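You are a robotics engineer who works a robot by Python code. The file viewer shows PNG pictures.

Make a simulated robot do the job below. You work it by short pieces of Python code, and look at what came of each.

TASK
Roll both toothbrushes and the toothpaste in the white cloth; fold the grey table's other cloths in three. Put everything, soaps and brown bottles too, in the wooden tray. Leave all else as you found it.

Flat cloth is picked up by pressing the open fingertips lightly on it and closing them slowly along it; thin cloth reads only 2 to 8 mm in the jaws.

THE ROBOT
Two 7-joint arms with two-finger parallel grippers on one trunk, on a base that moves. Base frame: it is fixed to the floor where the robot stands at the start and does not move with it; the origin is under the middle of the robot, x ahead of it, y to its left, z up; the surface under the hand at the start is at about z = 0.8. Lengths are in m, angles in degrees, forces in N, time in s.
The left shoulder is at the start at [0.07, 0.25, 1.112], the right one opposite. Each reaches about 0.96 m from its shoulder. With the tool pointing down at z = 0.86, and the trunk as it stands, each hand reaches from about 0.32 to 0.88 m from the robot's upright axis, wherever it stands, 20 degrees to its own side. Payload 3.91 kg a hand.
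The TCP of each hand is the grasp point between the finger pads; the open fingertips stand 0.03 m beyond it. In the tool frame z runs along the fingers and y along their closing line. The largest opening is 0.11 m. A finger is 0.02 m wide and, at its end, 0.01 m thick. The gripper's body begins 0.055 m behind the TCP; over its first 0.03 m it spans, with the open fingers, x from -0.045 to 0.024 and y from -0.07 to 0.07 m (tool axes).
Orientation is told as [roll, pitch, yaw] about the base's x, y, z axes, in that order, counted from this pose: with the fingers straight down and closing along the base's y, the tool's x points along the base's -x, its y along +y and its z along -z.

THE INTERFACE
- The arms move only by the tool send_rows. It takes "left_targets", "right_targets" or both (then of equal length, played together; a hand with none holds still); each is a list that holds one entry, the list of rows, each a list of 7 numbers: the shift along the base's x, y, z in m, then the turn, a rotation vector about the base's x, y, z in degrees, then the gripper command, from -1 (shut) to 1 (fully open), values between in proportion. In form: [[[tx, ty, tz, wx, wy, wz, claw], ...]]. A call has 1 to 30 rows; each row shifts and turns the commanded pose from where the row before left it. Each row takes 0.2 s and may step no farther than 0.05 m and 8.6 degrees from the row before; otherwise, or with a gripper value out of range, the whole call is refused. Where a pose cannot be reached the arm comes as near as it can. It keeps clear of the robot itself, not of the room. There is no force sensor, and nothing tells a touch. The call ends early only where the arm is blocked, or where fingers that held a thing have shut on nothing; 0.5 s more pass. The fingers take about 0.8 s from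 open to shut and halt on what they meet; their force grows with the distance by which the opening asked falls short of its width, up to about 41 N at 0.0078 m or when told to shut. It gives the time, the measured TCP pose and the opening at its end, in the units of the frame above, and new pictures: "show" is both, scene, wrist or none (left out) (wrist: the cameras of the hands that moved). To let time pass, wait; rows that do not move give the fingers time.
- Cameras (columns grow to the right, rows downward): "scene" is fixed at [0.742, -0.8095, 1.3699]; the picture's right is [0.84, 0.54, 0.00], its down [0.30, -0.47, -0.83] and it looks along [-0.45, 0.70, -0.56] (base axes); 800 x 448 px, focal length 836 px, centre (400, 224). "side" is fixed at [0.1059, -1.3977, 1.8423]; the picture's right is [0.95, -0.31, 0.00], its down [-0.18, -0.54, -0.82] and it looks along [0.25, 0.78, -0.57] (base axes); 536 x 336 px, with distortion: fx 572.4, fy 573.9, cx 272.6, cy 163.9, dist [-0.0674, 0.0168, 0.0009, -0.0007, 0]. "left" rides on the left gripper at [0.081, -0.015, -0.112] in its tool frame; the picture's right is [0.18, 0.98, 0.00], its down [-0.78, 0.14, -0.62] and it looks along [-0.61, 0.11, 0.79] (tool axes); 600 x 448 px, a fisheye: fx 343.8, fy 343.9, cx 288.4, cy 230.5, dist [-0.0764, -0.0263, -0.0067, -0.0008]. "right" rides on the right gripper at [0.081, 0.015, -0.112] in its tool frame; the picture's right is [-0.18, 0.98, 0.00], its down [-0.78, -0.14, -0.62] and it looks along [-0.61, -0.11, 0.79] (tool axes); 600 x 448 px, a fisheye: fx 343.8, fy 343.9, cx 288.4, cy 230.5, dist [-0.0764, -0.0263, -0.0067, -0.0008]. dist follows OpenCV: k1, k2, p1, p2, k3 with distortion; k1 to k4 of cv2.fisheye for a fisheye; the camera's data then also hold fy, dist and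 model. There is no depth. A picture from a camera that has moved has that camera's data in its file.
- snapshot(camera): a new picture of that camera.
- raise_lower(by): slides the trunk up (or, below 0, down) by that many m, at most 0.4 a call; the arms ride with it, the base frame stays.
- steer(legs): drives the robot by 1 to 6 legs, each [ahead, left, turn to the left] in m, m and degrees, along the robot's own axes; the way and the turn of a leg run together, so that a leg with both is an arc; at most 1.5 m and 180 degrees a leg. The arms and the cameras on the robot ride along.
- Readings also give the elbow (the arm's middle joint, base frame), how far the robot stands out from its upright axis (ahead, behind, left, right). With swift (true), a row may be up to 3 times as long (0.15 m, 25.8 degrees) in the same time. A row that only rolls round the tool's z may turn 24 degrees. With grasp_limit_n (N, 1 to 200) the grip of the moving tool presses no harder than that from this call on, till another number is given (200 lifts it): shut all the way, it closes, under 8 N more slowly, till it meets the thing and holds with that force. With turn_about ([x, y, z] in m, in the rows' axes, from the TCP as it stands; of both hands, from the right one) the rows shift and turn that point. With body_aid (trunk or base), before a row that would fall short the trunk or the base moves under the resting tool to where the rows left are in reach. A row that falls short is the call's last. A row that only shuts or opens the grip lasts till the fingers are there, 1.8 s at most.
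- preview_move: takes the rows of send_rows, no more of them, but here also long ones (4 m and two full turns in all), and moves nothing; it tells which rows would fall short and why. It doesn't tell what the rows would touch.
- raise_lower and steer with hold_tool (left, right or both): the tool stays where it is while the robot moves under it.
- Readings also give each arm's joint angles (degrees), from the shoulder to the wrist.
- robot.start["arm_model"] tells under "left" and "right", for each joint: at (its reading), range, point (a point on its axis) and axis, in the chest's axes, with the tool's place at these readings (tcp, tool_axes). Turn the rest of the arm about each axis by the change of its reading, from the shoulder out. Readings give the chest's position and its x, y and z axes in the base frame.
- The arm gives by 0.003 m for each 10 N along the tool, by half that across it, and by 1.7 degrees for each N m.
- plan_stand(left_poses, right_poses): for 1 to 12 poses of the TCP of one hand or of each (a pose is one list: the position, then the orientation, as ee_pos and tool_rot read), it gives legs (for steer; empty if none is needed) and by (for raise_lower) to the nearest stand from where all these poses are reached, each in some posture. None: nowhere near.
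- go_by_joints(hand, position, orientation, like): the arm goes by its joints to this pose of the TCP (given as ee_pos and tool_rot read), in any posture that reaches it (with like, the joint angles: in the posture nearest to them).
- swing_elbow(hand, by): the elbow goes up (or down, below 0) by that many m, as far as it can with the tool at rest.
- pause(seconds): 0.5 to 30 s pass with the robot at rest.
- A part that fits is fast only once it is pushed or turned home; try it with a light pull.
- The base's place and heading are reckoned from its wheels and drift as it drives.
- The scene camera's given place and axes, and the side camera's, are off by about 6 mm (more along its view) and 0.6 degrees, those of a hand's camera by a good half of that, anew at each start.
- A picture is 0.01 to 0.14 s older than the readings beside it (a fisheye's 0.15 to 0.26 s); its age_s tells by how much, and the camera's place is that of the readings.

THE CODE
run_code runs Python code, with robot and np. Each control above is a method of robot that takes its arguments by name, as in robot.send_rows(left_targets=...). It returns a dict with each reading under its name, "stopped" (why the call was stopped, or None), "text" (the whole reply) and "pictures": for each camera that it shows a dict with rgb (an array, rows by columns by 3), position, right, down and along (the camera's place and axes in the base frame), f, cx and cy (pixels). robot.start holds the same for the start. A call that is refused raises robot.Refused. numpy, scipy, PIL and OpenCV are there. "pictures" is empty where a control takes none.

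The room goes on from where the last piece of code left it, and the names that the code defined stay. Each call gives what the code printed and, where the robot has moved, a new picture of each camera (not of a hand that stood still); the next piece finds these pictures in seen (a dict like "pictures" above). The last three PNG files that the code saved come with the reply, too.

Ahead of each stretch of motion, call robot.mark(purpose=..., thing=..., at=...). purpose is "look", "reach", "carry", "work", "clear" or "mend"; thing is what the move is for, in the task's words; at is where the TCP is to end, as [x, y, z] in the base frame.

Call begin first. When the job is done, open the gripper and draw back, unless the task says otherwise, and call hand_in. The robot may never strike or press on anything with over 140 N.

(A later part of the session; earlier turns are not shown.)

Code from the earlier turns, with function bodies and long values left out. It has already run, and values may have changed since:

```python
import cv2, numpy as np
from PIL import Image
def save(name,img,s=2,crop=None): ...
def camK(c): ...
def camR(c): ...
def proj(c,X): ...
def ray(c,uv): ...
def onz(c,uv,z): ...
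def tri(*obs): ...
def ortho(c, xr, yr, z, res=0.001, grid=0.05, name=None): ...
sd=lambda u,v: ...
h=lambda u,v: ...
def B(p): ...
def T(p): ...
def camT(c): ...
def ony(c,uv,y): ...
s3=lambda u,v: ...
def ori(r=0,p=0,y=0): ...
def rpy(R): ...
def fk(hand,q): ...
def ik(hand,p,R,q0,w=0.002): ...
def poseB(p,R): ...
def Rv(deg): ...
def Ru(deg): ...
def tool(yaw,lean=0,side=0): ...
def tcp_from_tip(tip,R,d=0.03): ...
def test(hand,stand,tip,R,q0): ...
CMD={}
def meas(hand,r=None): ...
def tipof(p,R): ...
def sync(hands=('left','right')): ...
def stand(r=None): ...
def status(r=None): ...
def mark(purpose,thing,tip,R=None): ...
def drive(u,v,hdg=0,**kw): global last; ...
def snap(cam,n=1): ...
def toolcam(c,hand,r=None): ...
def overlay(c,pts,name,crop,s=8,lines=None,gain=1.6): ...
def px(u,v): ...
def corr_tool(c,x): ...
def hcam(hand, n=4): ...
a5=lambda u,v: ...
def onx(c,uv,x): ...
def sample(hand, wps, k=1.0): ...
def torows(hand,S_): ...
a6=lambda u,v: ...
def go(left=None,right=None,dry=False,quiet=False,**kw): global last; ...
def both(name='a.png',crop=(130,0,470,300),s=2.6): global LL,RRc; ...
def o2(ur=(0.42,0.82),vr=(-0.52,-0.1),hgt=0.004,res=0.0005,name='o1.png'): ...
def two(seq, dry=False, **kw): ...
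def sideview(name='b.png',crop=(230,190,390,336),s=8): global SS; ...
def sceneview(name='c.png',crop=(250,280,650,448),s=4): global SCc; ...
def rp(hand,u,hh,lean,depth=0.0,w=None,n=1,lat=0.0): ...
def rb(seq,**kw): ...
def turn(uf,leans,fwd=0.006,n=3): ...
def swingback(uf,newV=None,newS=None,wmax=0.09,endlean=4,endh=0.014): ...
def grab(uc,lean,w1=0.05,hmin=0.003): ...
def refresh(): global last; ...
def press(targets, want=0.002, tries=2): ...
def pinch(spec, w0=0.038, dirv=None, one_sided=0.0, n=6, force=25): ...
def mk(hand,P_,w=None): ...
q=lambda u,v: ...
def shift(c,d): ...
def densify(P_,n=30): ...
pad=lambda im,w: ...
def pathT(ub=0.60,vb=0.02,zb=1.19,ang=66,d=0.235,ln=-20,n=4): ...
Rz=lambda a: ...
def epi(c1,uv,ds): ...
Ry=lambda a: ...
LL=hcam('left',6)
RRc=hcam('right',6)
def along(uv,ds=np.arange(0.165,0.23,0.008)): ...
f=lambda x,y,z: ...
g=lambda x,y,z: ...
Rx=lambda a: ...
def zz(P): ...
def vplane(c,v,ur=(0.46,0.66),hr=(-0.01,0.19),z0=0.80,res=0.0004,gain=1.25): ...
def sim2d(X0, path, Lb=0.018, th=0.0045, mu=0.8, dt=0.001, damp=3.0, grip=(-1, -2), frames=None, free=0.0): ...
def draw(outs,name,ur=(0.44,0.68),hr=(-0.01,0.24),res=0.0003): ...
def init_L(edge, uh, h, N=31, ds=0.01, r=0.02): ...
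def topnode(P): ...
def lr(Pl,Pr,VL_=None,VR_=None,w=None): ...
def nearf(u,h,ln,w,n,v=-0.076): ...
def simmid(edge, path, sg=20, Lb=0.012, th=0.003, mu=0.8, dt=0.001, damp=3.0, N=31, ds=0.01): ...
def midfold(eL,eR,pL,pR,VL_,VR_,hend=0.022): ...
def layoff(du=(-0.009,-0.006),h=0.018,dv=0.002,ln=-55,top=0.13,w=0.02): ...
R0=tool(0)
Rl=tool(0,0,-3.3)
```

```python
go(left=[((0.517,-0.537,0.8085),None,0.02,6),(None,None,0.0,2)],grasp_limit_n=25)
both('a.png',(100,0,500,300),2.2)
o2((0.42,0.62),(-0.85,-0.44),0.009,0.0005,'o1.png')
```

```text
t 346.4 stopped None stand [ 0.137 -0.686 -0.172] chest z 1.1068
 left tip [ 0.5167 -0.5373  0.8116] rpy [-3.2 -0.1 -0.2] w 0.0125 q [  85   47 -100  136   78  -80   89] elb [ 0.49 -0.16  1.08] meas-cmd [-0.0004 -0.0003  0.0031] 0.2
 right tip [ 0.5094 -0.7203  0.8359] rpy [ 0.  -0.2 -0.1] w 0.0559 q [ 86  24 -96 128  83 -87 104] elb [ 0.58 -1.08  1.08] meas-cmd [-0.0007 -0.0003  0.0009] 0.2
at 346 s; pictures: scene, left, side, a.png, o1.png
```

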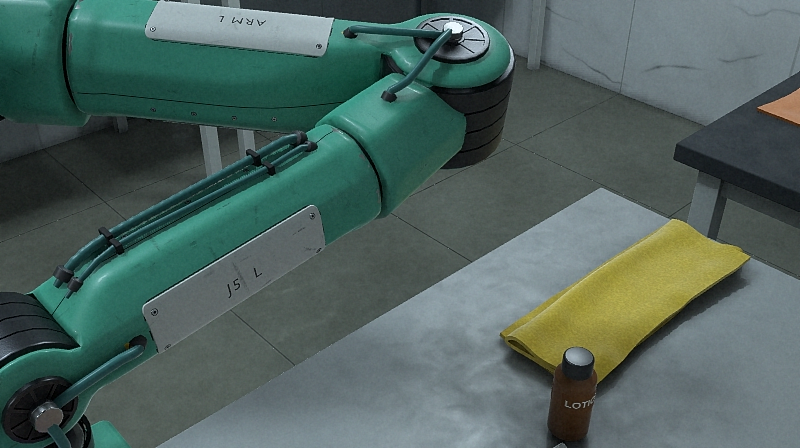

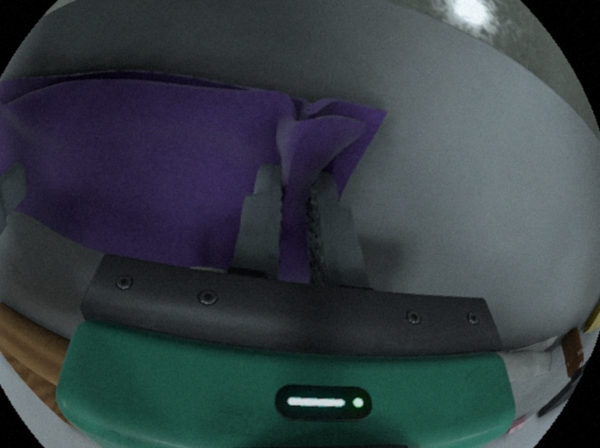

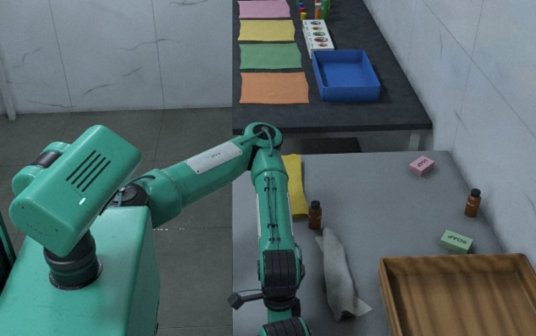

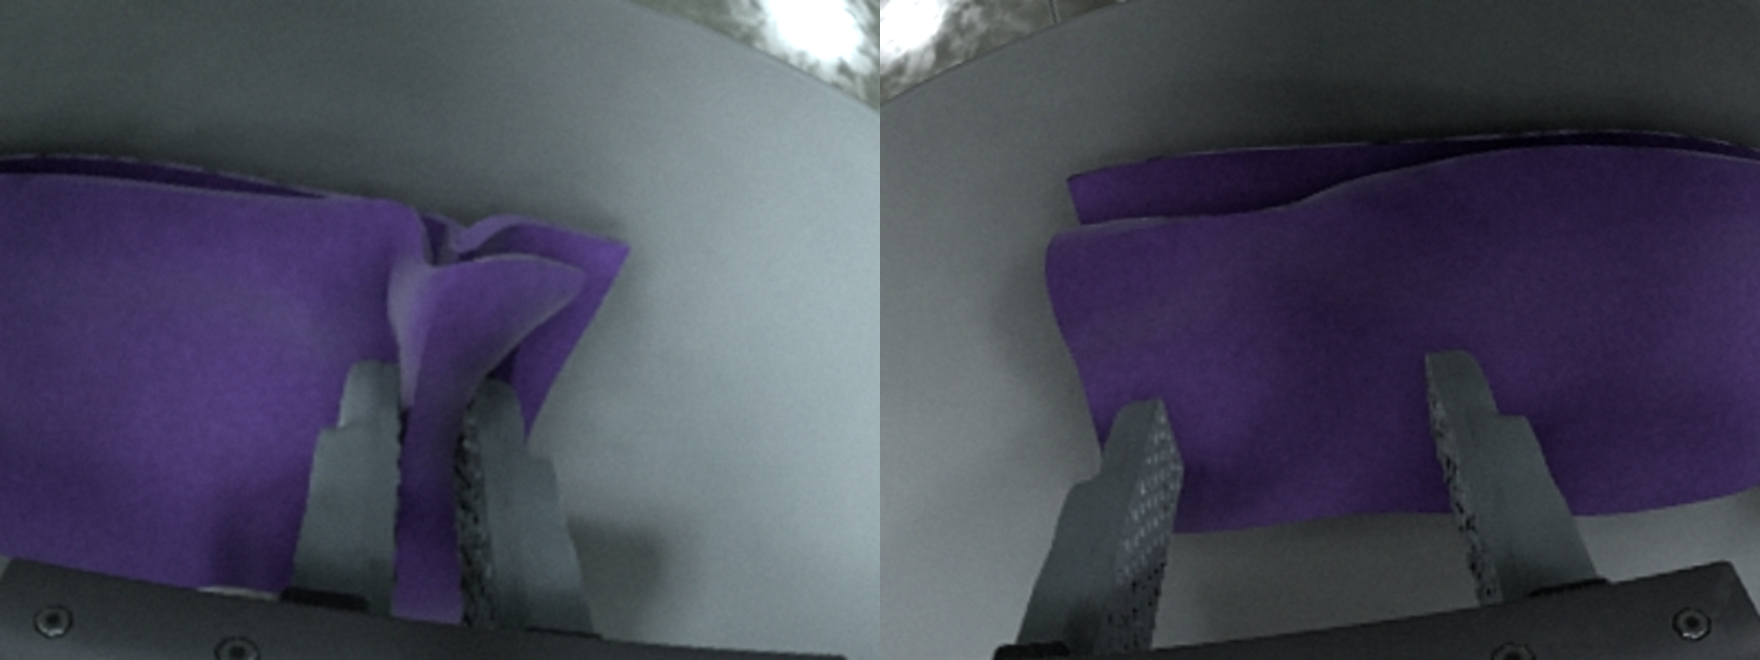

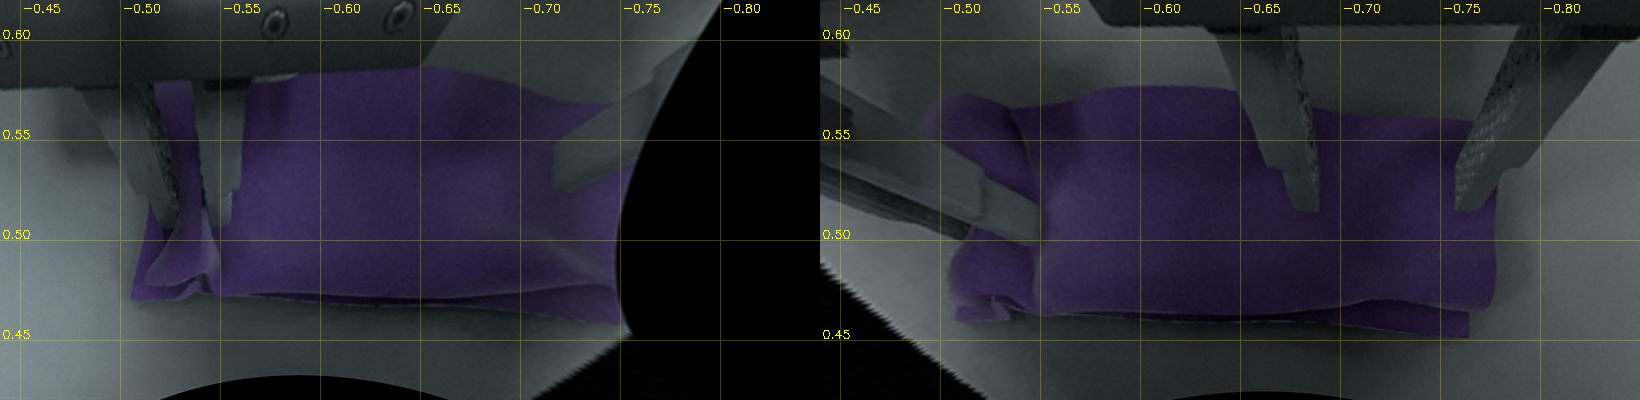

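```python
mark('reach','purple cloth',(0.510,-0.719,0.805),R0)
go(left=[((0.517,-0.537,0.818),R0,None,4)],right=[((0.510,-0.719,0.815),None,None,2),((0.510,-0.719,0.805),None,None,2)])
dz=(meas('right')[0]-CMD['right'][0])[2]; print(dz)
if dz>0.002:
    go(left=[((0.517,-0.554,0.818),None,None,6),((0.517,-0.558,0.818),None,None,2)],right=[((0.510,-0.719,0.805),None,0.02,6),(None,None,0.0,2)],grasp_limit_n=25)
both('a.png',(100,0,500,300),2.2)
o2((0.42,0.62),(-0.85,-0.44),0.009,0.0005,'o1.png')
```

```text
t 347.6 stopped None stand [ 0.137 -0.687 -0.172] chest z 1.1069
 left tip [ 0.5162 -0.5375  0.8188] rpy [-0.2  0.  -0.2] w 0.0122 q [  87   45 -100  136   80  -83   91] elb [ 0.5  -0.17  1.09] meas-cmd [-0.0008 -0.0004  0.0008] 0.3
 right tip [ 0.5091 -0.7188  0.8085] rpy [ 0.1 -0.3 -0.1] w 0.0559 q [ 84  24 -98 127  79 -85 104] elb [ 0.58 -1.08  1.06] meas-cmd [-0.0011  0.0002  0.0035] 0.3
0.0034999999999997256
t 349.5 stopped None stand [ 0.137 -0.687 -0.172] chest z 1.1068
 left tip [ 0.5162 -0.5584  0.8188] rpy [-0.2  0.  -0.2] w 0.0122 q [ 86  41 -99 134  80 -84  94] elb [ 0.52 -0.19  1.08] meas-cmd [-0.0008 -0.0003  0.0008] 0.3
 right tip [ 0.5096 -0.7184  0.8079] rpy [0.2 0.  0.2] w 0.0138 q [ 84  24 -98 127  79 -85 104] elb [ 0.58 -1.08  1.06] meas-cmd [-0.0004  0.0005  0.0029] 0.3
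at 350 s; pictures: scene, right, left, side, a.png, o1.png
```

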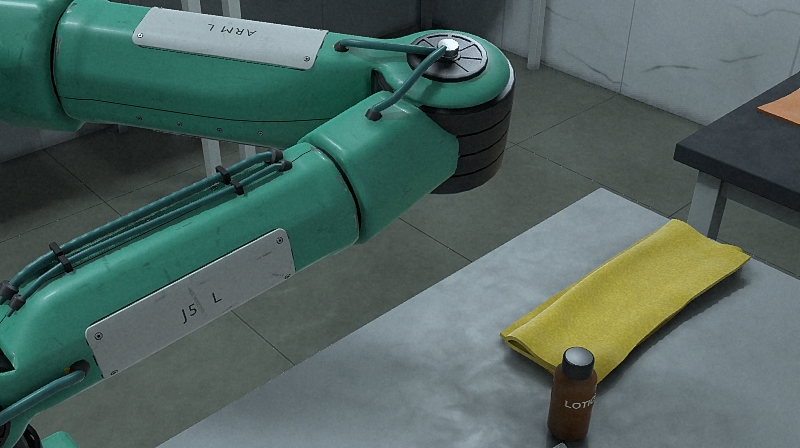

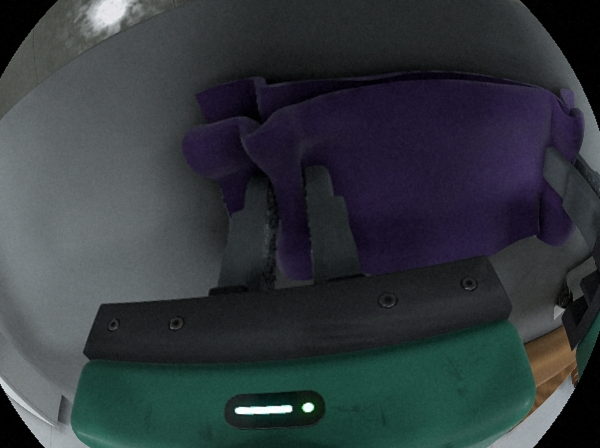

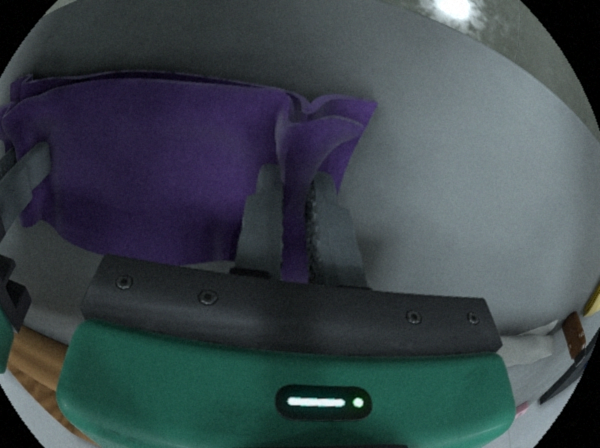

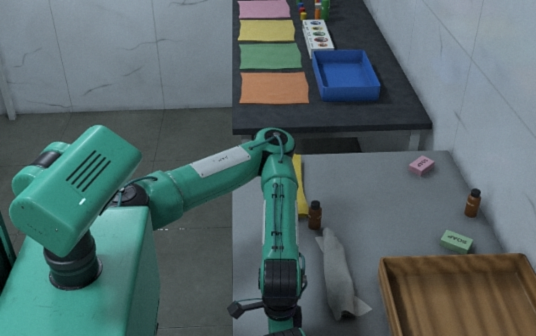

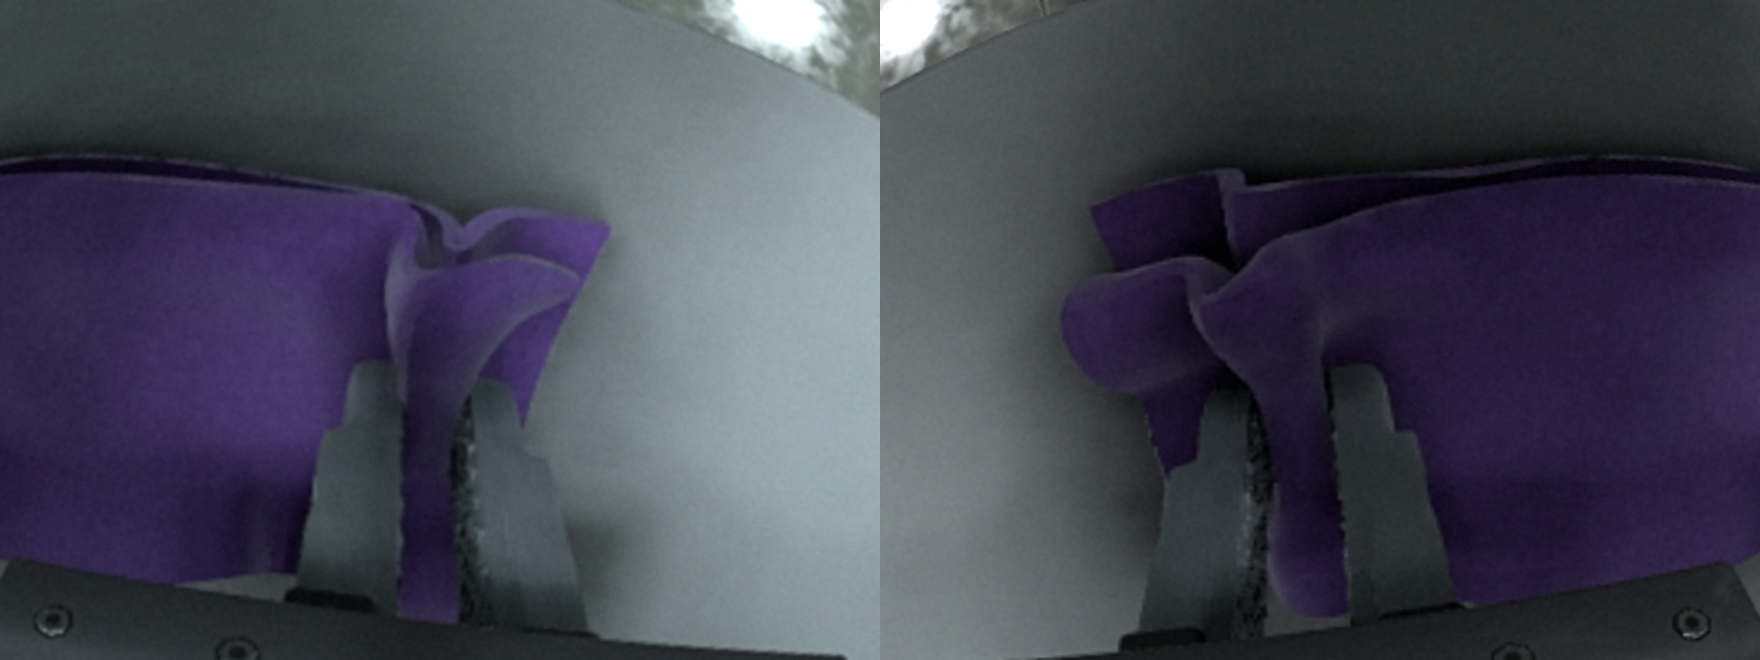

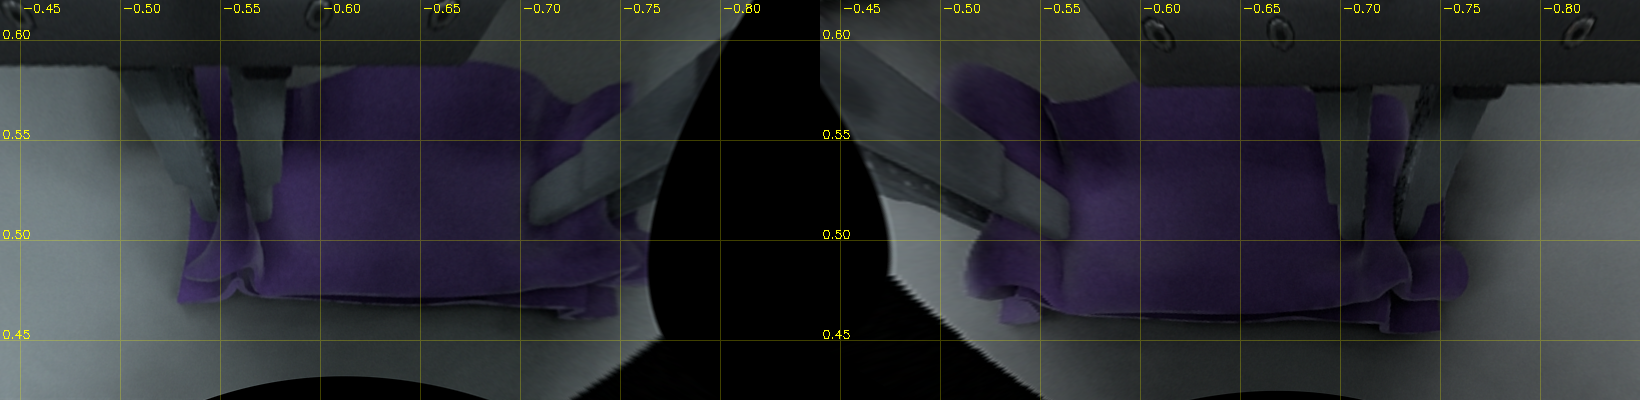

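```python
Rm=tool(0,-8,0)
L=[((0.525,-0.562,0.875),None,None,3),((0.62,-0.595,0.94),tool(0,-2),None,4),((0.84,-0.668,0.945),tool(0,-6),None,6),((0.925,-0.690,0.875),Rm,None,4)]
Rr=[((0.518,-0.720,0.868),None,None,3),((0.613,-0.753,0.933),tool(0,-2),None,4),((0.833,-0.826,0.937),tool(0,-6),None,6),((0.918,-0.848,0.866),Rm,None,4)]
r=go(left=L+[((0.945,-0.69,0.82),None,None,3),((0.945,-0.63,0.82),None,None,3)],right=Rr+[((0.938,-0.85,0.81),None,None,3)],dry=True)
if 'every row' in r['text']:
    mark('carry','purple cloth',(0.938,-0.85,0.81),Rm)
    go(left=L,right=Rr)
    both('a.png',(60,0,540,300),1.9)
    a=ortho(LL,(0.76,1.06),(-0.95,-0.55),0.815,res=0.0005);b=ortho(RRc,(0.76,1.06),(-0.95,-0.55),0.806,res=0.0005)
    Image.fromarray(np.hstack([a,b])).save('o1.png')
```

```text
23 rows: every row is in reach
t 354.1 stopped None stand [ 0.137 -0.687 -0.172] chest z 1.1052
 left tip [ 0.9248 -0.6909  0.875 ] rpy [ 0.  -7.9 -0.1] w 0.0122 q [ 90   1 -92  44  86 -82  44] elb [ 0.61 -0.45  1.11] meas-cmd [-0.0001 -0.0009 -0.    ] 0.1
 right tip [ 0.9173 -0.8481  0.8669] rpy [ 0.1 -7.9  0.3] w 0.0125 q [ 89  22 -91  61  85 -82  40] elb [ 0.58 -1.07  1.1 ] meas-cmd [-0.0006 -0.0002  0.0009] 0.4
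at 354 s; pictures: scene, right, left, side, a.png, o1.png
```

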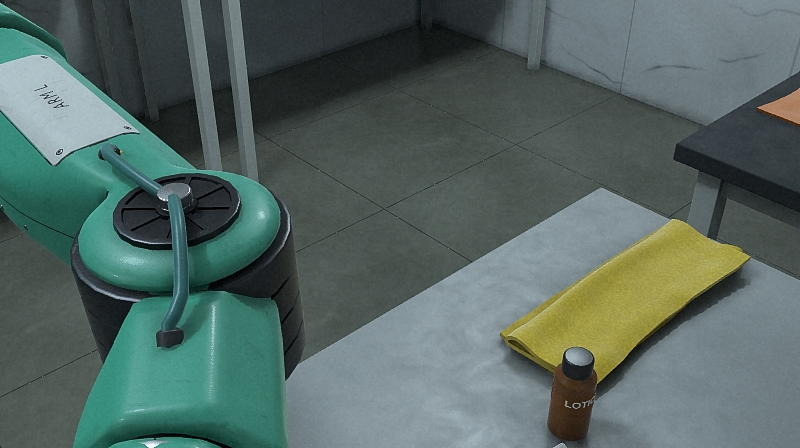

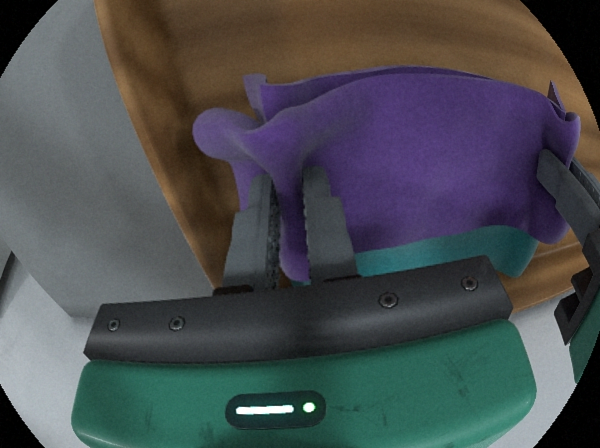

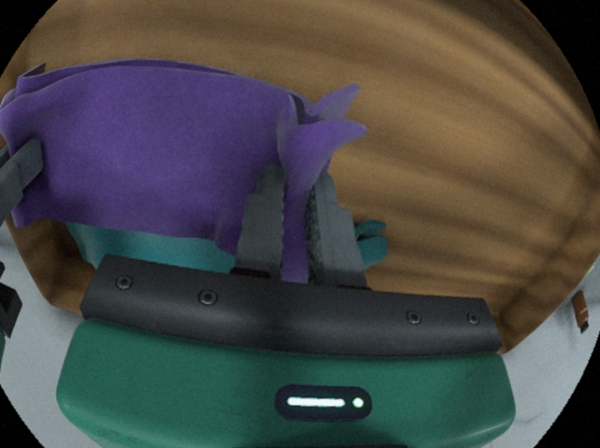

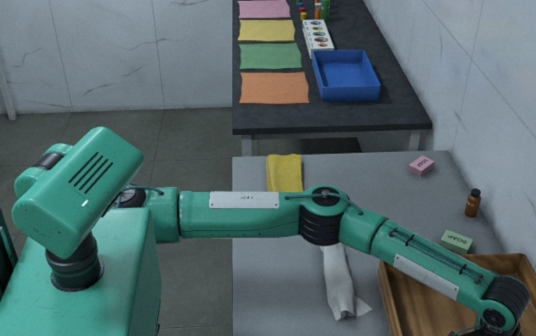

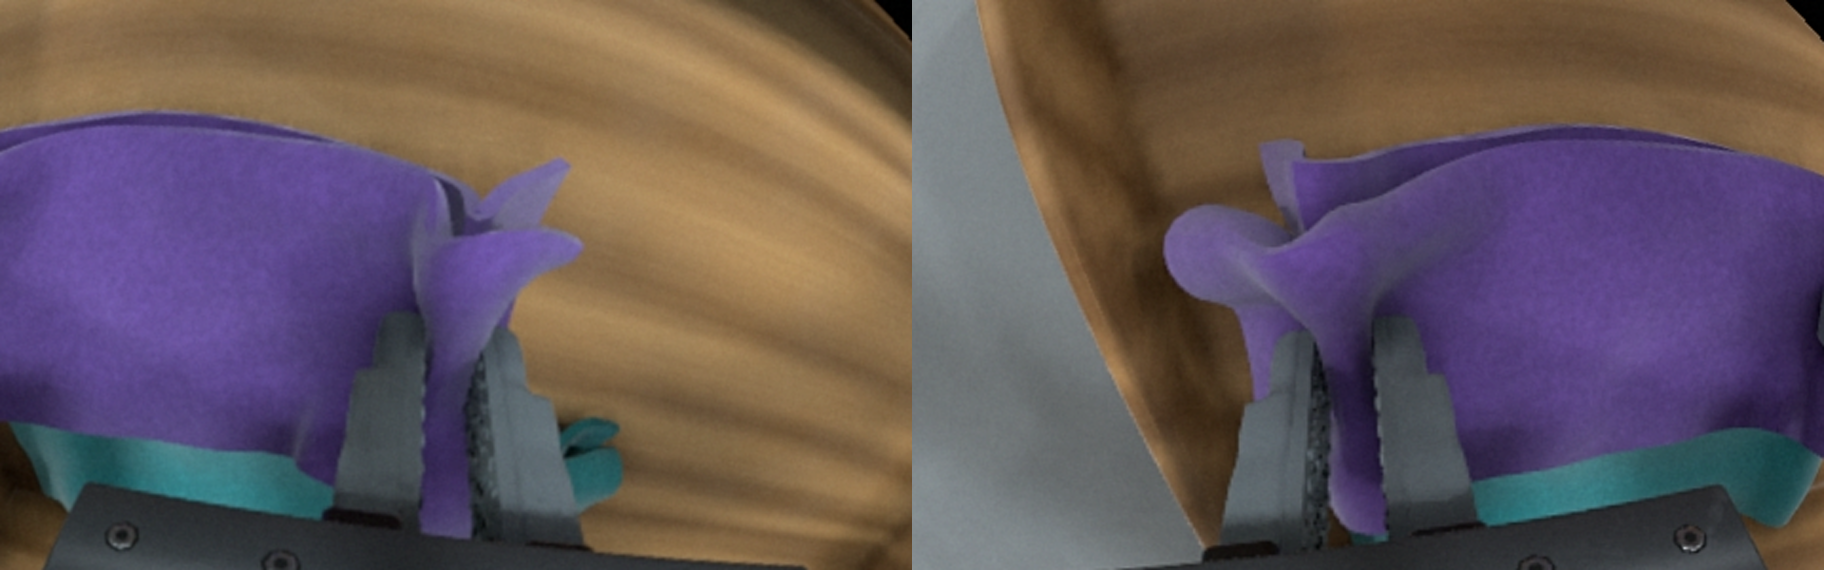

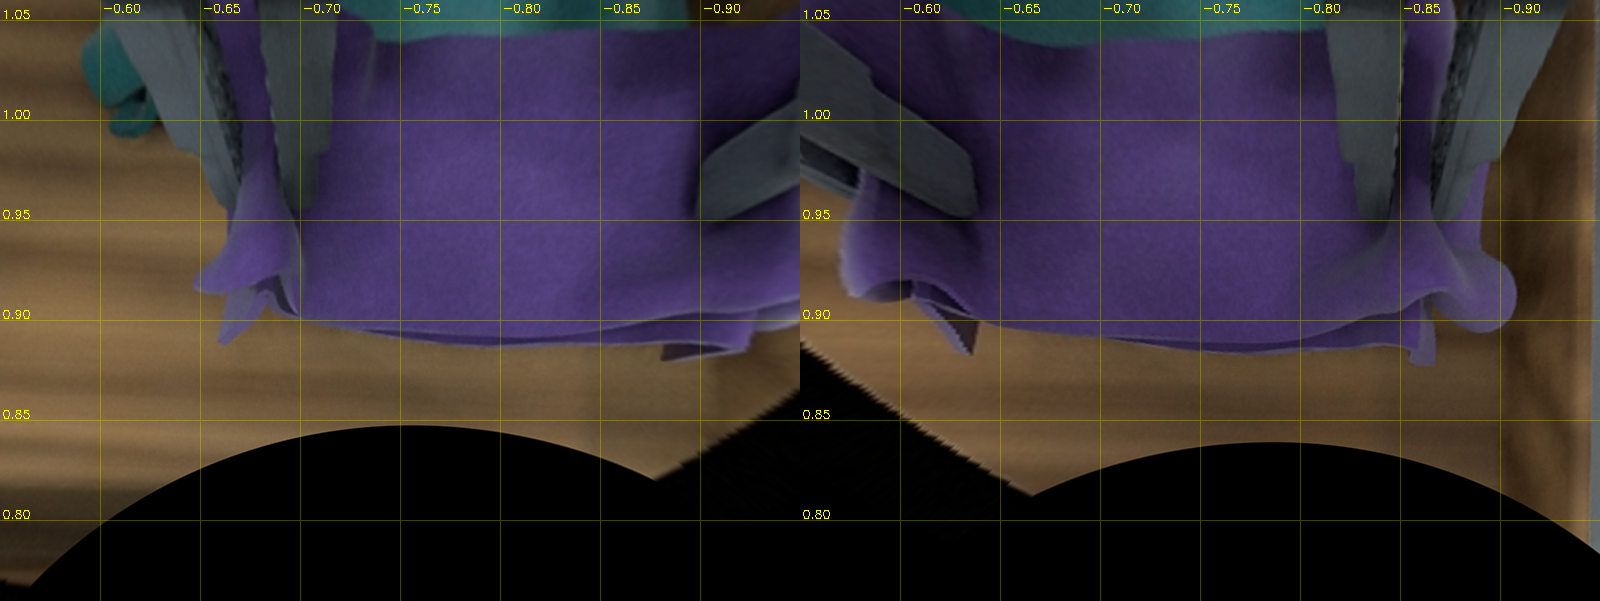

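```python
Rm2=tool(0,-8,5)
go(left=[((0.931,-0.708,0.866),None,None,2),((0.941,-0.692,0.853),None,None,4)],
   right=[((0.924,-0.865,0.840),None,None,2),((0.935,-0.846,0.8105),Rm2,None,4)])
both('a.png',(60,0,540,300),1.9)
a=ortho(LL,(0.84,1.06),(-0.95,-0.55),0.818,res=0.0005);b=ortho(RRc,(0.84,1.06),(-0.95,-0.55),0.809,res=0.0005)
Image.fromarray(np.hstack([a,b])).save('o1.png')
```

```text
t 356.4 stopped None stand [ 0.137 -0.687 -0.172] chest z 1.1152
 left tip [ 0.9403 -0.6926  0.8529] rpy [ 0.  -7.9 -0.1] w 0.0122 q [ 87  -3 -92  36  85 -80  39] elb [ 0.6  -0.48  1.1 ] meas-cmd [-0.0006 -0.0006 -0.0001] 0.1
 right tip [ 0.9337 -0.8472  0.8128] rpy [ 4.7 -7.9 -0.1] w 0.0125 q [ 83  20 -89  55  85 -75  34] elb [ 0.58 -1.06  1.07] meas-cmd [-0.0013 -0.0011  0.0023] 0.3
at 356 s; pictures: scene, right, left, side, a.png, o1.png
```

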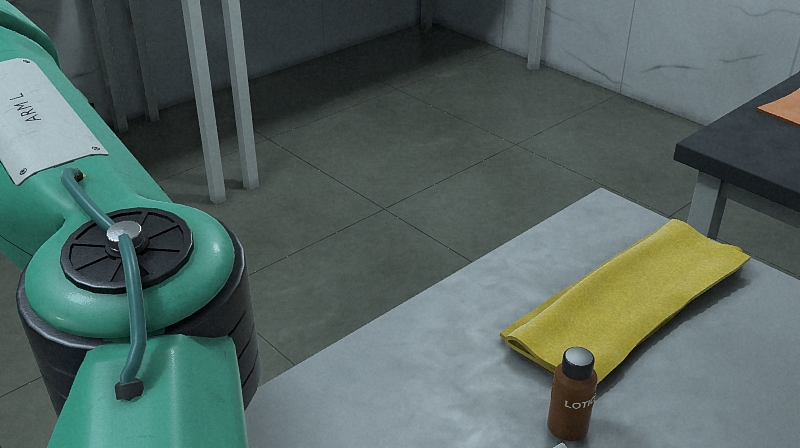

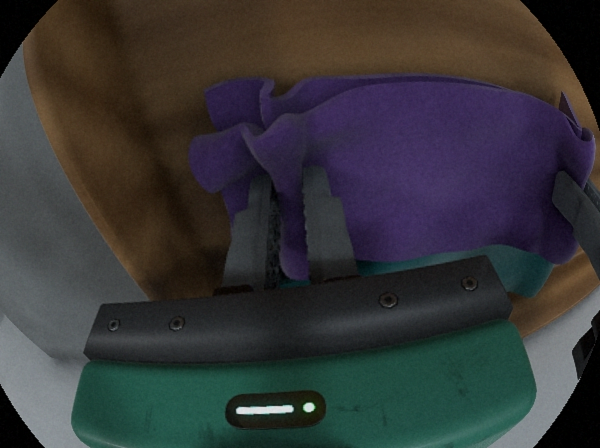

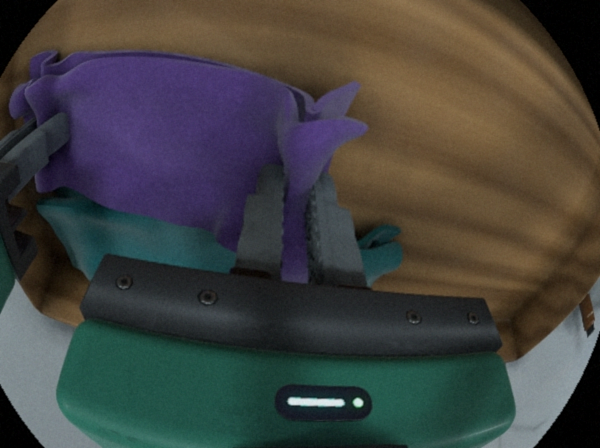

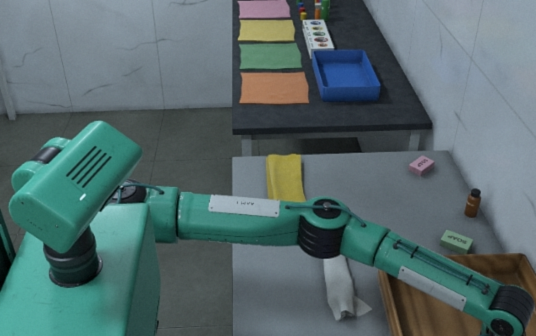

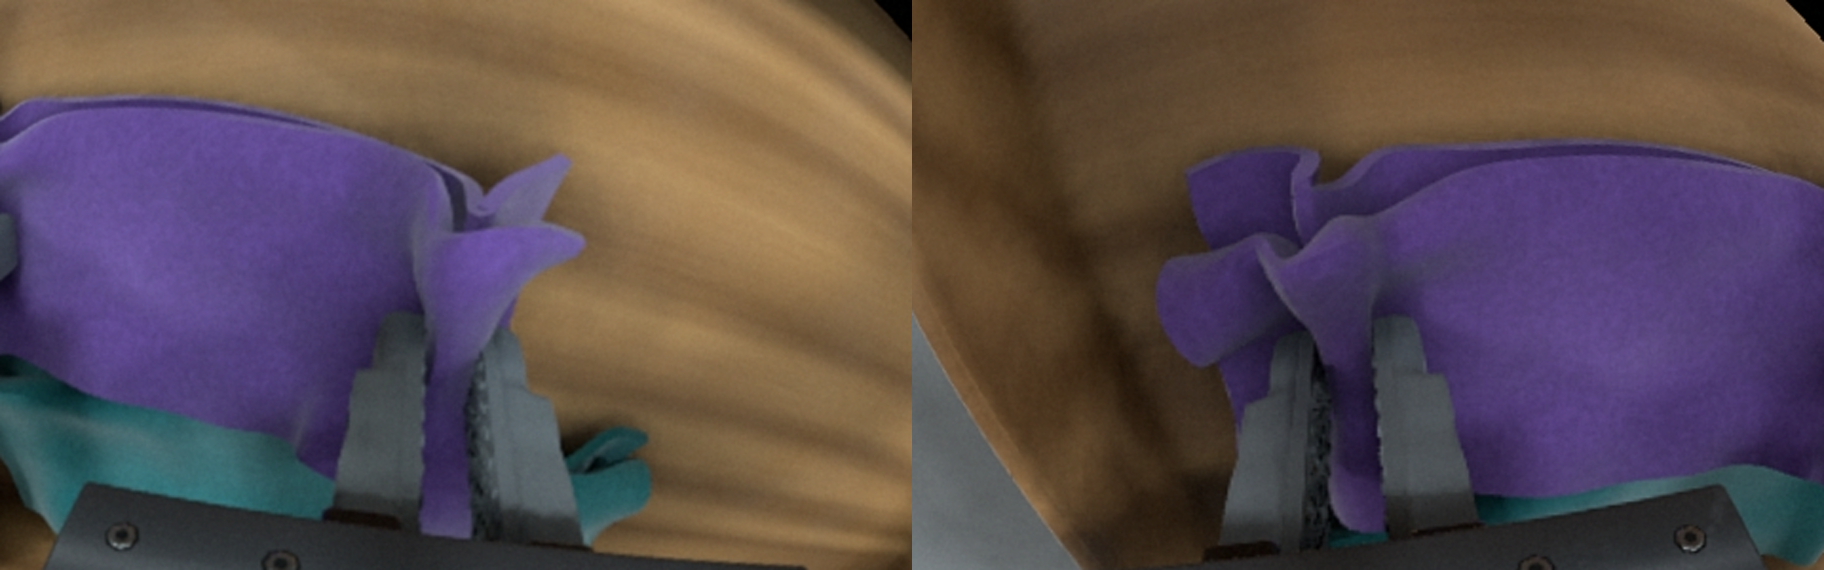

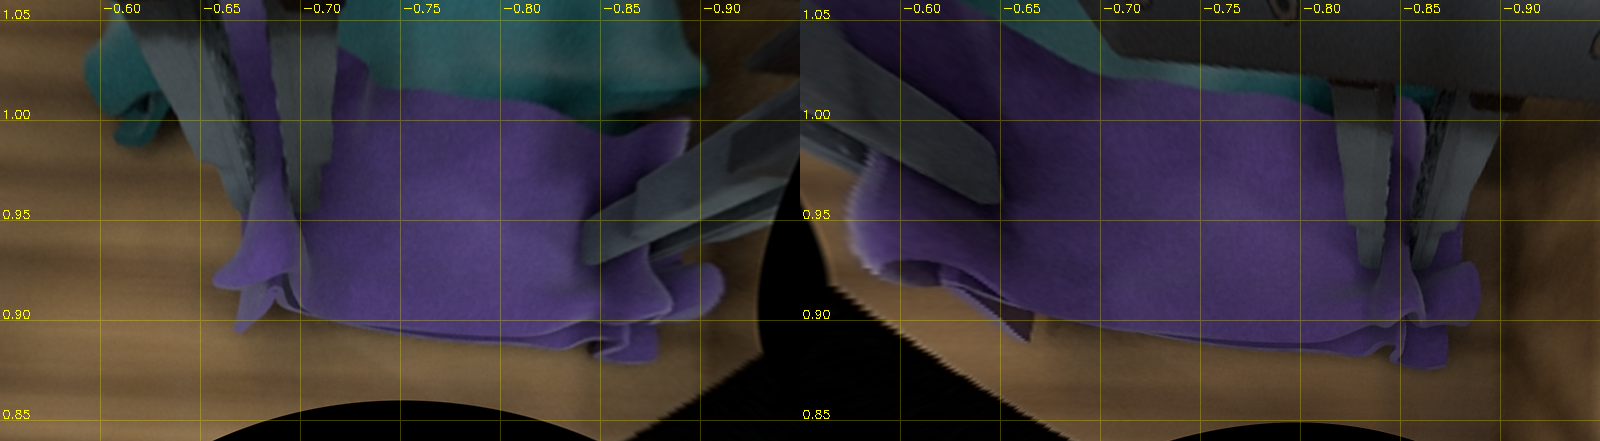

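```python
mark('work','purple cloth',(0.941,-0.646,0.85),Rm)
go(left=[((0.941,-0.692,0.853),None,None,1),((0.941,-0.672,0.852),None,None,3),((0.941,-0.646,0.850),None,None,4)],
   right=[((0.935,-0.846,0.810),None,0.014,1),((0.935,-0.8355,0.8108),None,0.035,3),((0.935,-0.825,0.8117),None,0.056,3)])
both('a.png',(60,0,540,300),1.9)
a=ortho(LL,(0.84,1.06),(-0.95,-0.55),0.818,res=0.0005);b=ortho(RRc,(0.84,1.06),(-0.95,-0.55),0.809,res=0.0005)
Image.fromarray(np.hstack([a,b])).save('o1.png')
```

```text
t 358.3 stopped None stand [ 0.137 -0.687 -0.172] chest z 1.1152
 left tip [ 0.9395 -0.6476  0.8494] rpy [-0.2 -7.9 -0.1] w 0.0122 q [ 87   4 -91  44  84 -80  40] elb [ 0.6  -0.43  1.09] meas-cmd [-0.0014 -0.0015 -0.0006] 0.2
 right tip [ 0.9347 -0.8251  0.8142] rpy [ 4.9 -8.   0.1] w 0.0562 q [ 83  18 -89  54  84 -76  35] elb [ 0.59 -1.04  1.07] meas-cmd [-0.0003 -0.      0.0025] 0.2
at 358 s; pictures: scene, right, left, side, a.png, o1.png
```

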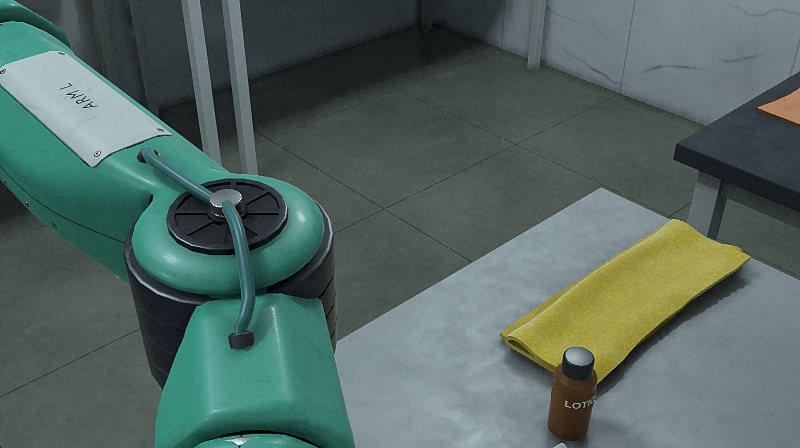

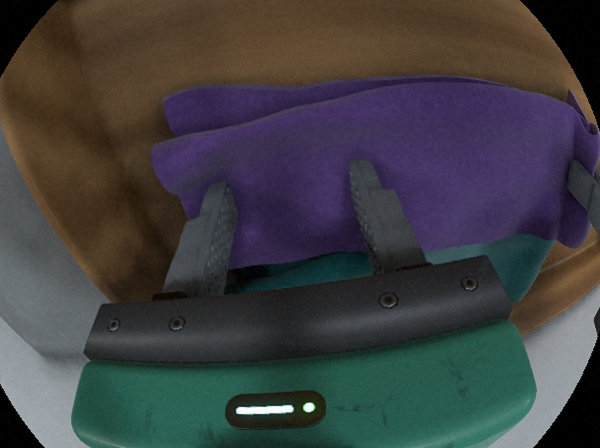

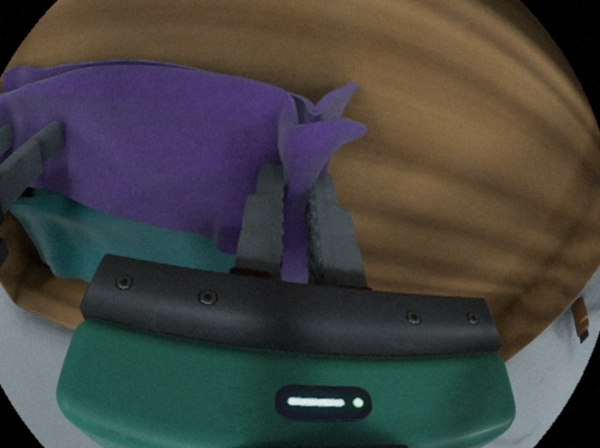

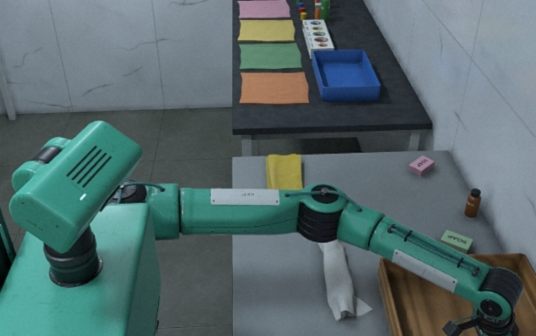

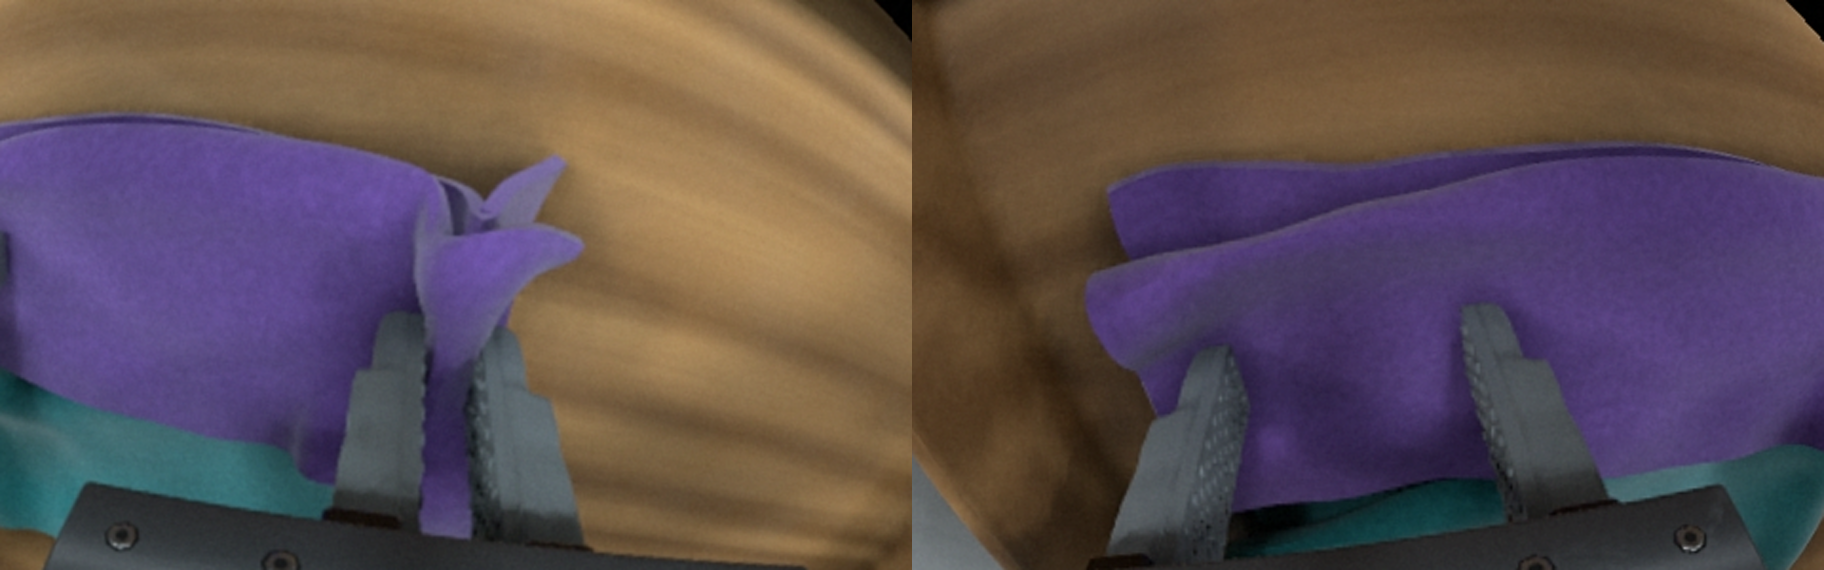

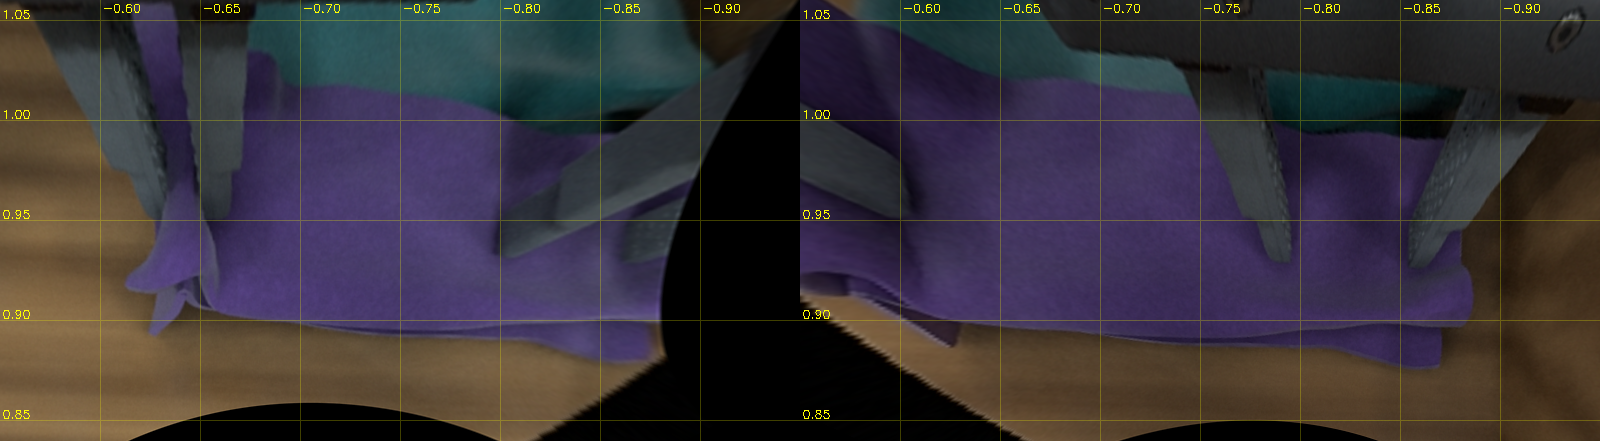

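```python
Rl2=tool(0,-8,-6)
mark('carry','purple cloth',(0.942,-0.655,0.817),Rl2)
go(left=[((0.942,-0.646,0.838),None,None,2),((0.942,-0.655,0.817),Rl2,None,3)])
both('a.png',(60,0,540,300),1.9)
a=ortho(LL,(0.84,1.06),(-0.95,-0.55),0.815,res=0.0005);b=ortho(RRc,(0.84,1.06),(-0.95,-0.55),0.809,res=0.0005)
Image.fromarray(np.hstack([a,b])).save('o1.png')
```

```text
t 360.0 stopped None stand [ 0.137 -0.686 -0.172] chest z 1.1155
 left tip [ 0.9413 -0.6513  0.8194] rpy [-5.4 -8.1  0.1] w 0.0117 q [ 84   6 -89  43  84 -76  38] elb [ 0.6  -0.42  1.07] meas-cmd [-0.0007  0.0034  0.0025] 0.6
 right tip [ 0.9346 -0.8249  0.8141] rpy [ 4.9 -8.   0.2] w 0.0564 q [ 83  18 -89  53  84 -76  35] elb [ 0.59 -1.04  1.07] meas-cmd [-0.0004  0.0001  0.0024] 0.2
at 360 s; pictures: scene, left, side, a.png, o1.png
```

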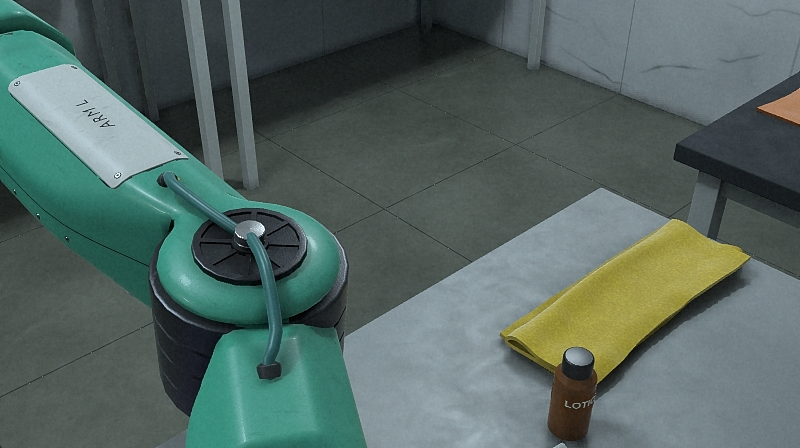

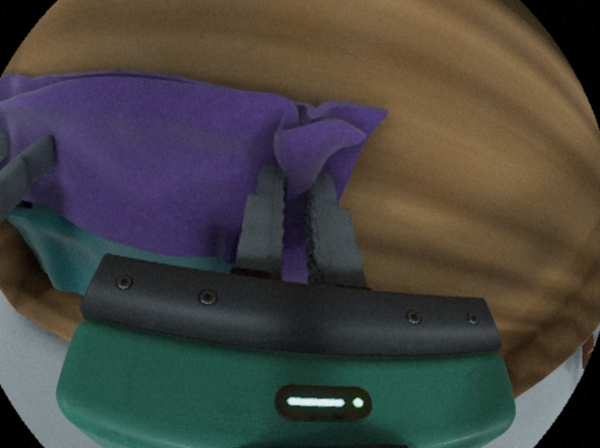

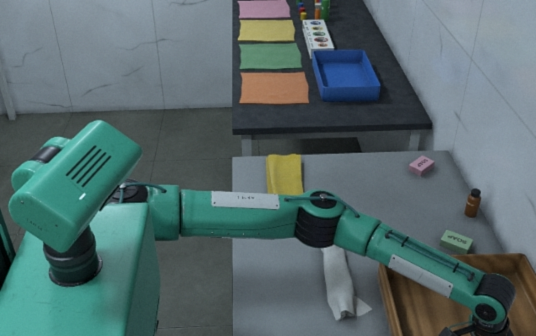

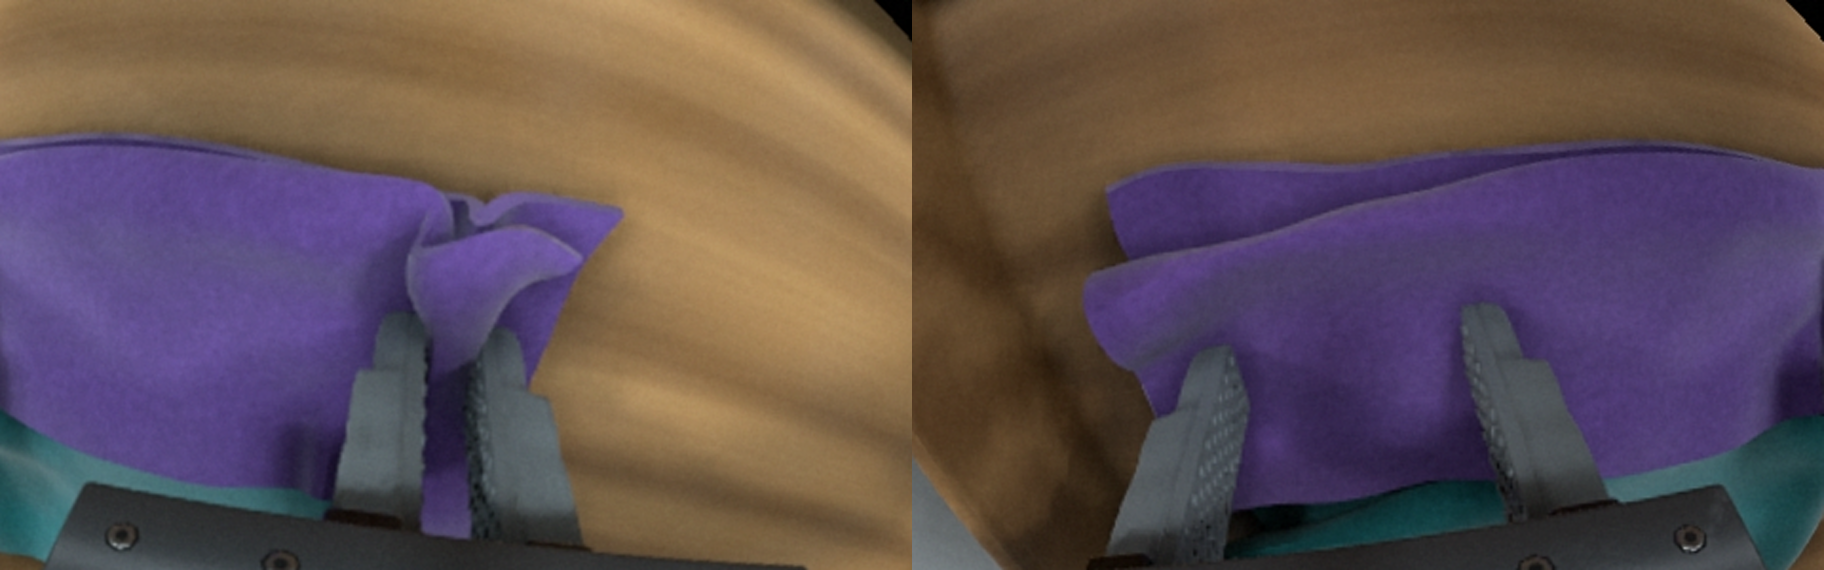

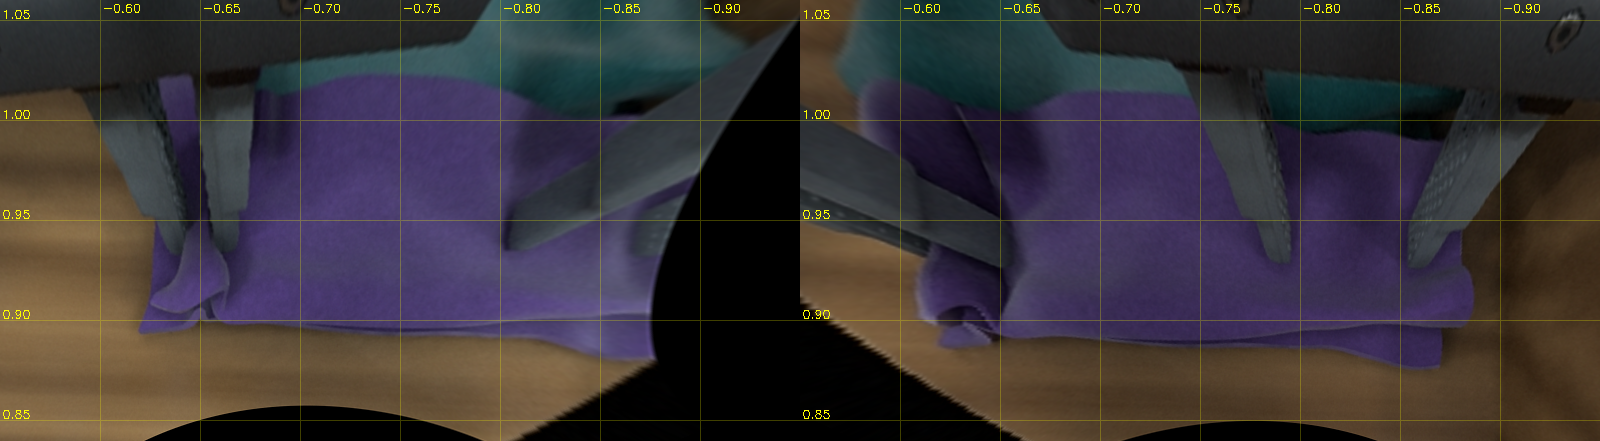

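```python
mark('work','purple cloth',(0.942,-0.624,0.818),Rl2)
go(left=[((0.942,-0.651,0.817),None,0.013,1),((0.942,-0.638,0.8174),None,0.036,3),((0.942,-0.625,0.818),None,0.058,3)])
both('a.png',(60,0,540,300),1.9)
a=ortho(LL,(0.84,1.06),(-0.95,-0.55),0.815,res=0.0005);b=ortho(RRc,(0.84,1.06),(-0.95,-0.55),0.809,res=0.0005)
Image.fromarray(np.hstack([a,b])).save('o1.png')
```

```text
t 361.7 stopped None stand [ 0.137 -0.687 -0.172] chest z 1.1141
 left tip [ 0.9411 -0.6249  0.8179] rpy [-6.3 -8.   0.1] w 0.0582 q [ 84  10 -91  47  87 -74  37] elb [ 0.6  -0.39  1.07] meas-cmd [-0.0009  0.0003 -0.0001] 0.3
 right tip [ 0.9345 -0.825   0.8138] rpy [ 4.9 -7.9  0.2] w 0.0564 q [ 83  18 -90  54  85 -75  35] elb [ 0.59 -1.04  1.07] meas-cmd [-0.0004  0.      0.0021] 0.3
at 362 s; pictures: scene, left, side, a.png, o1.png
```

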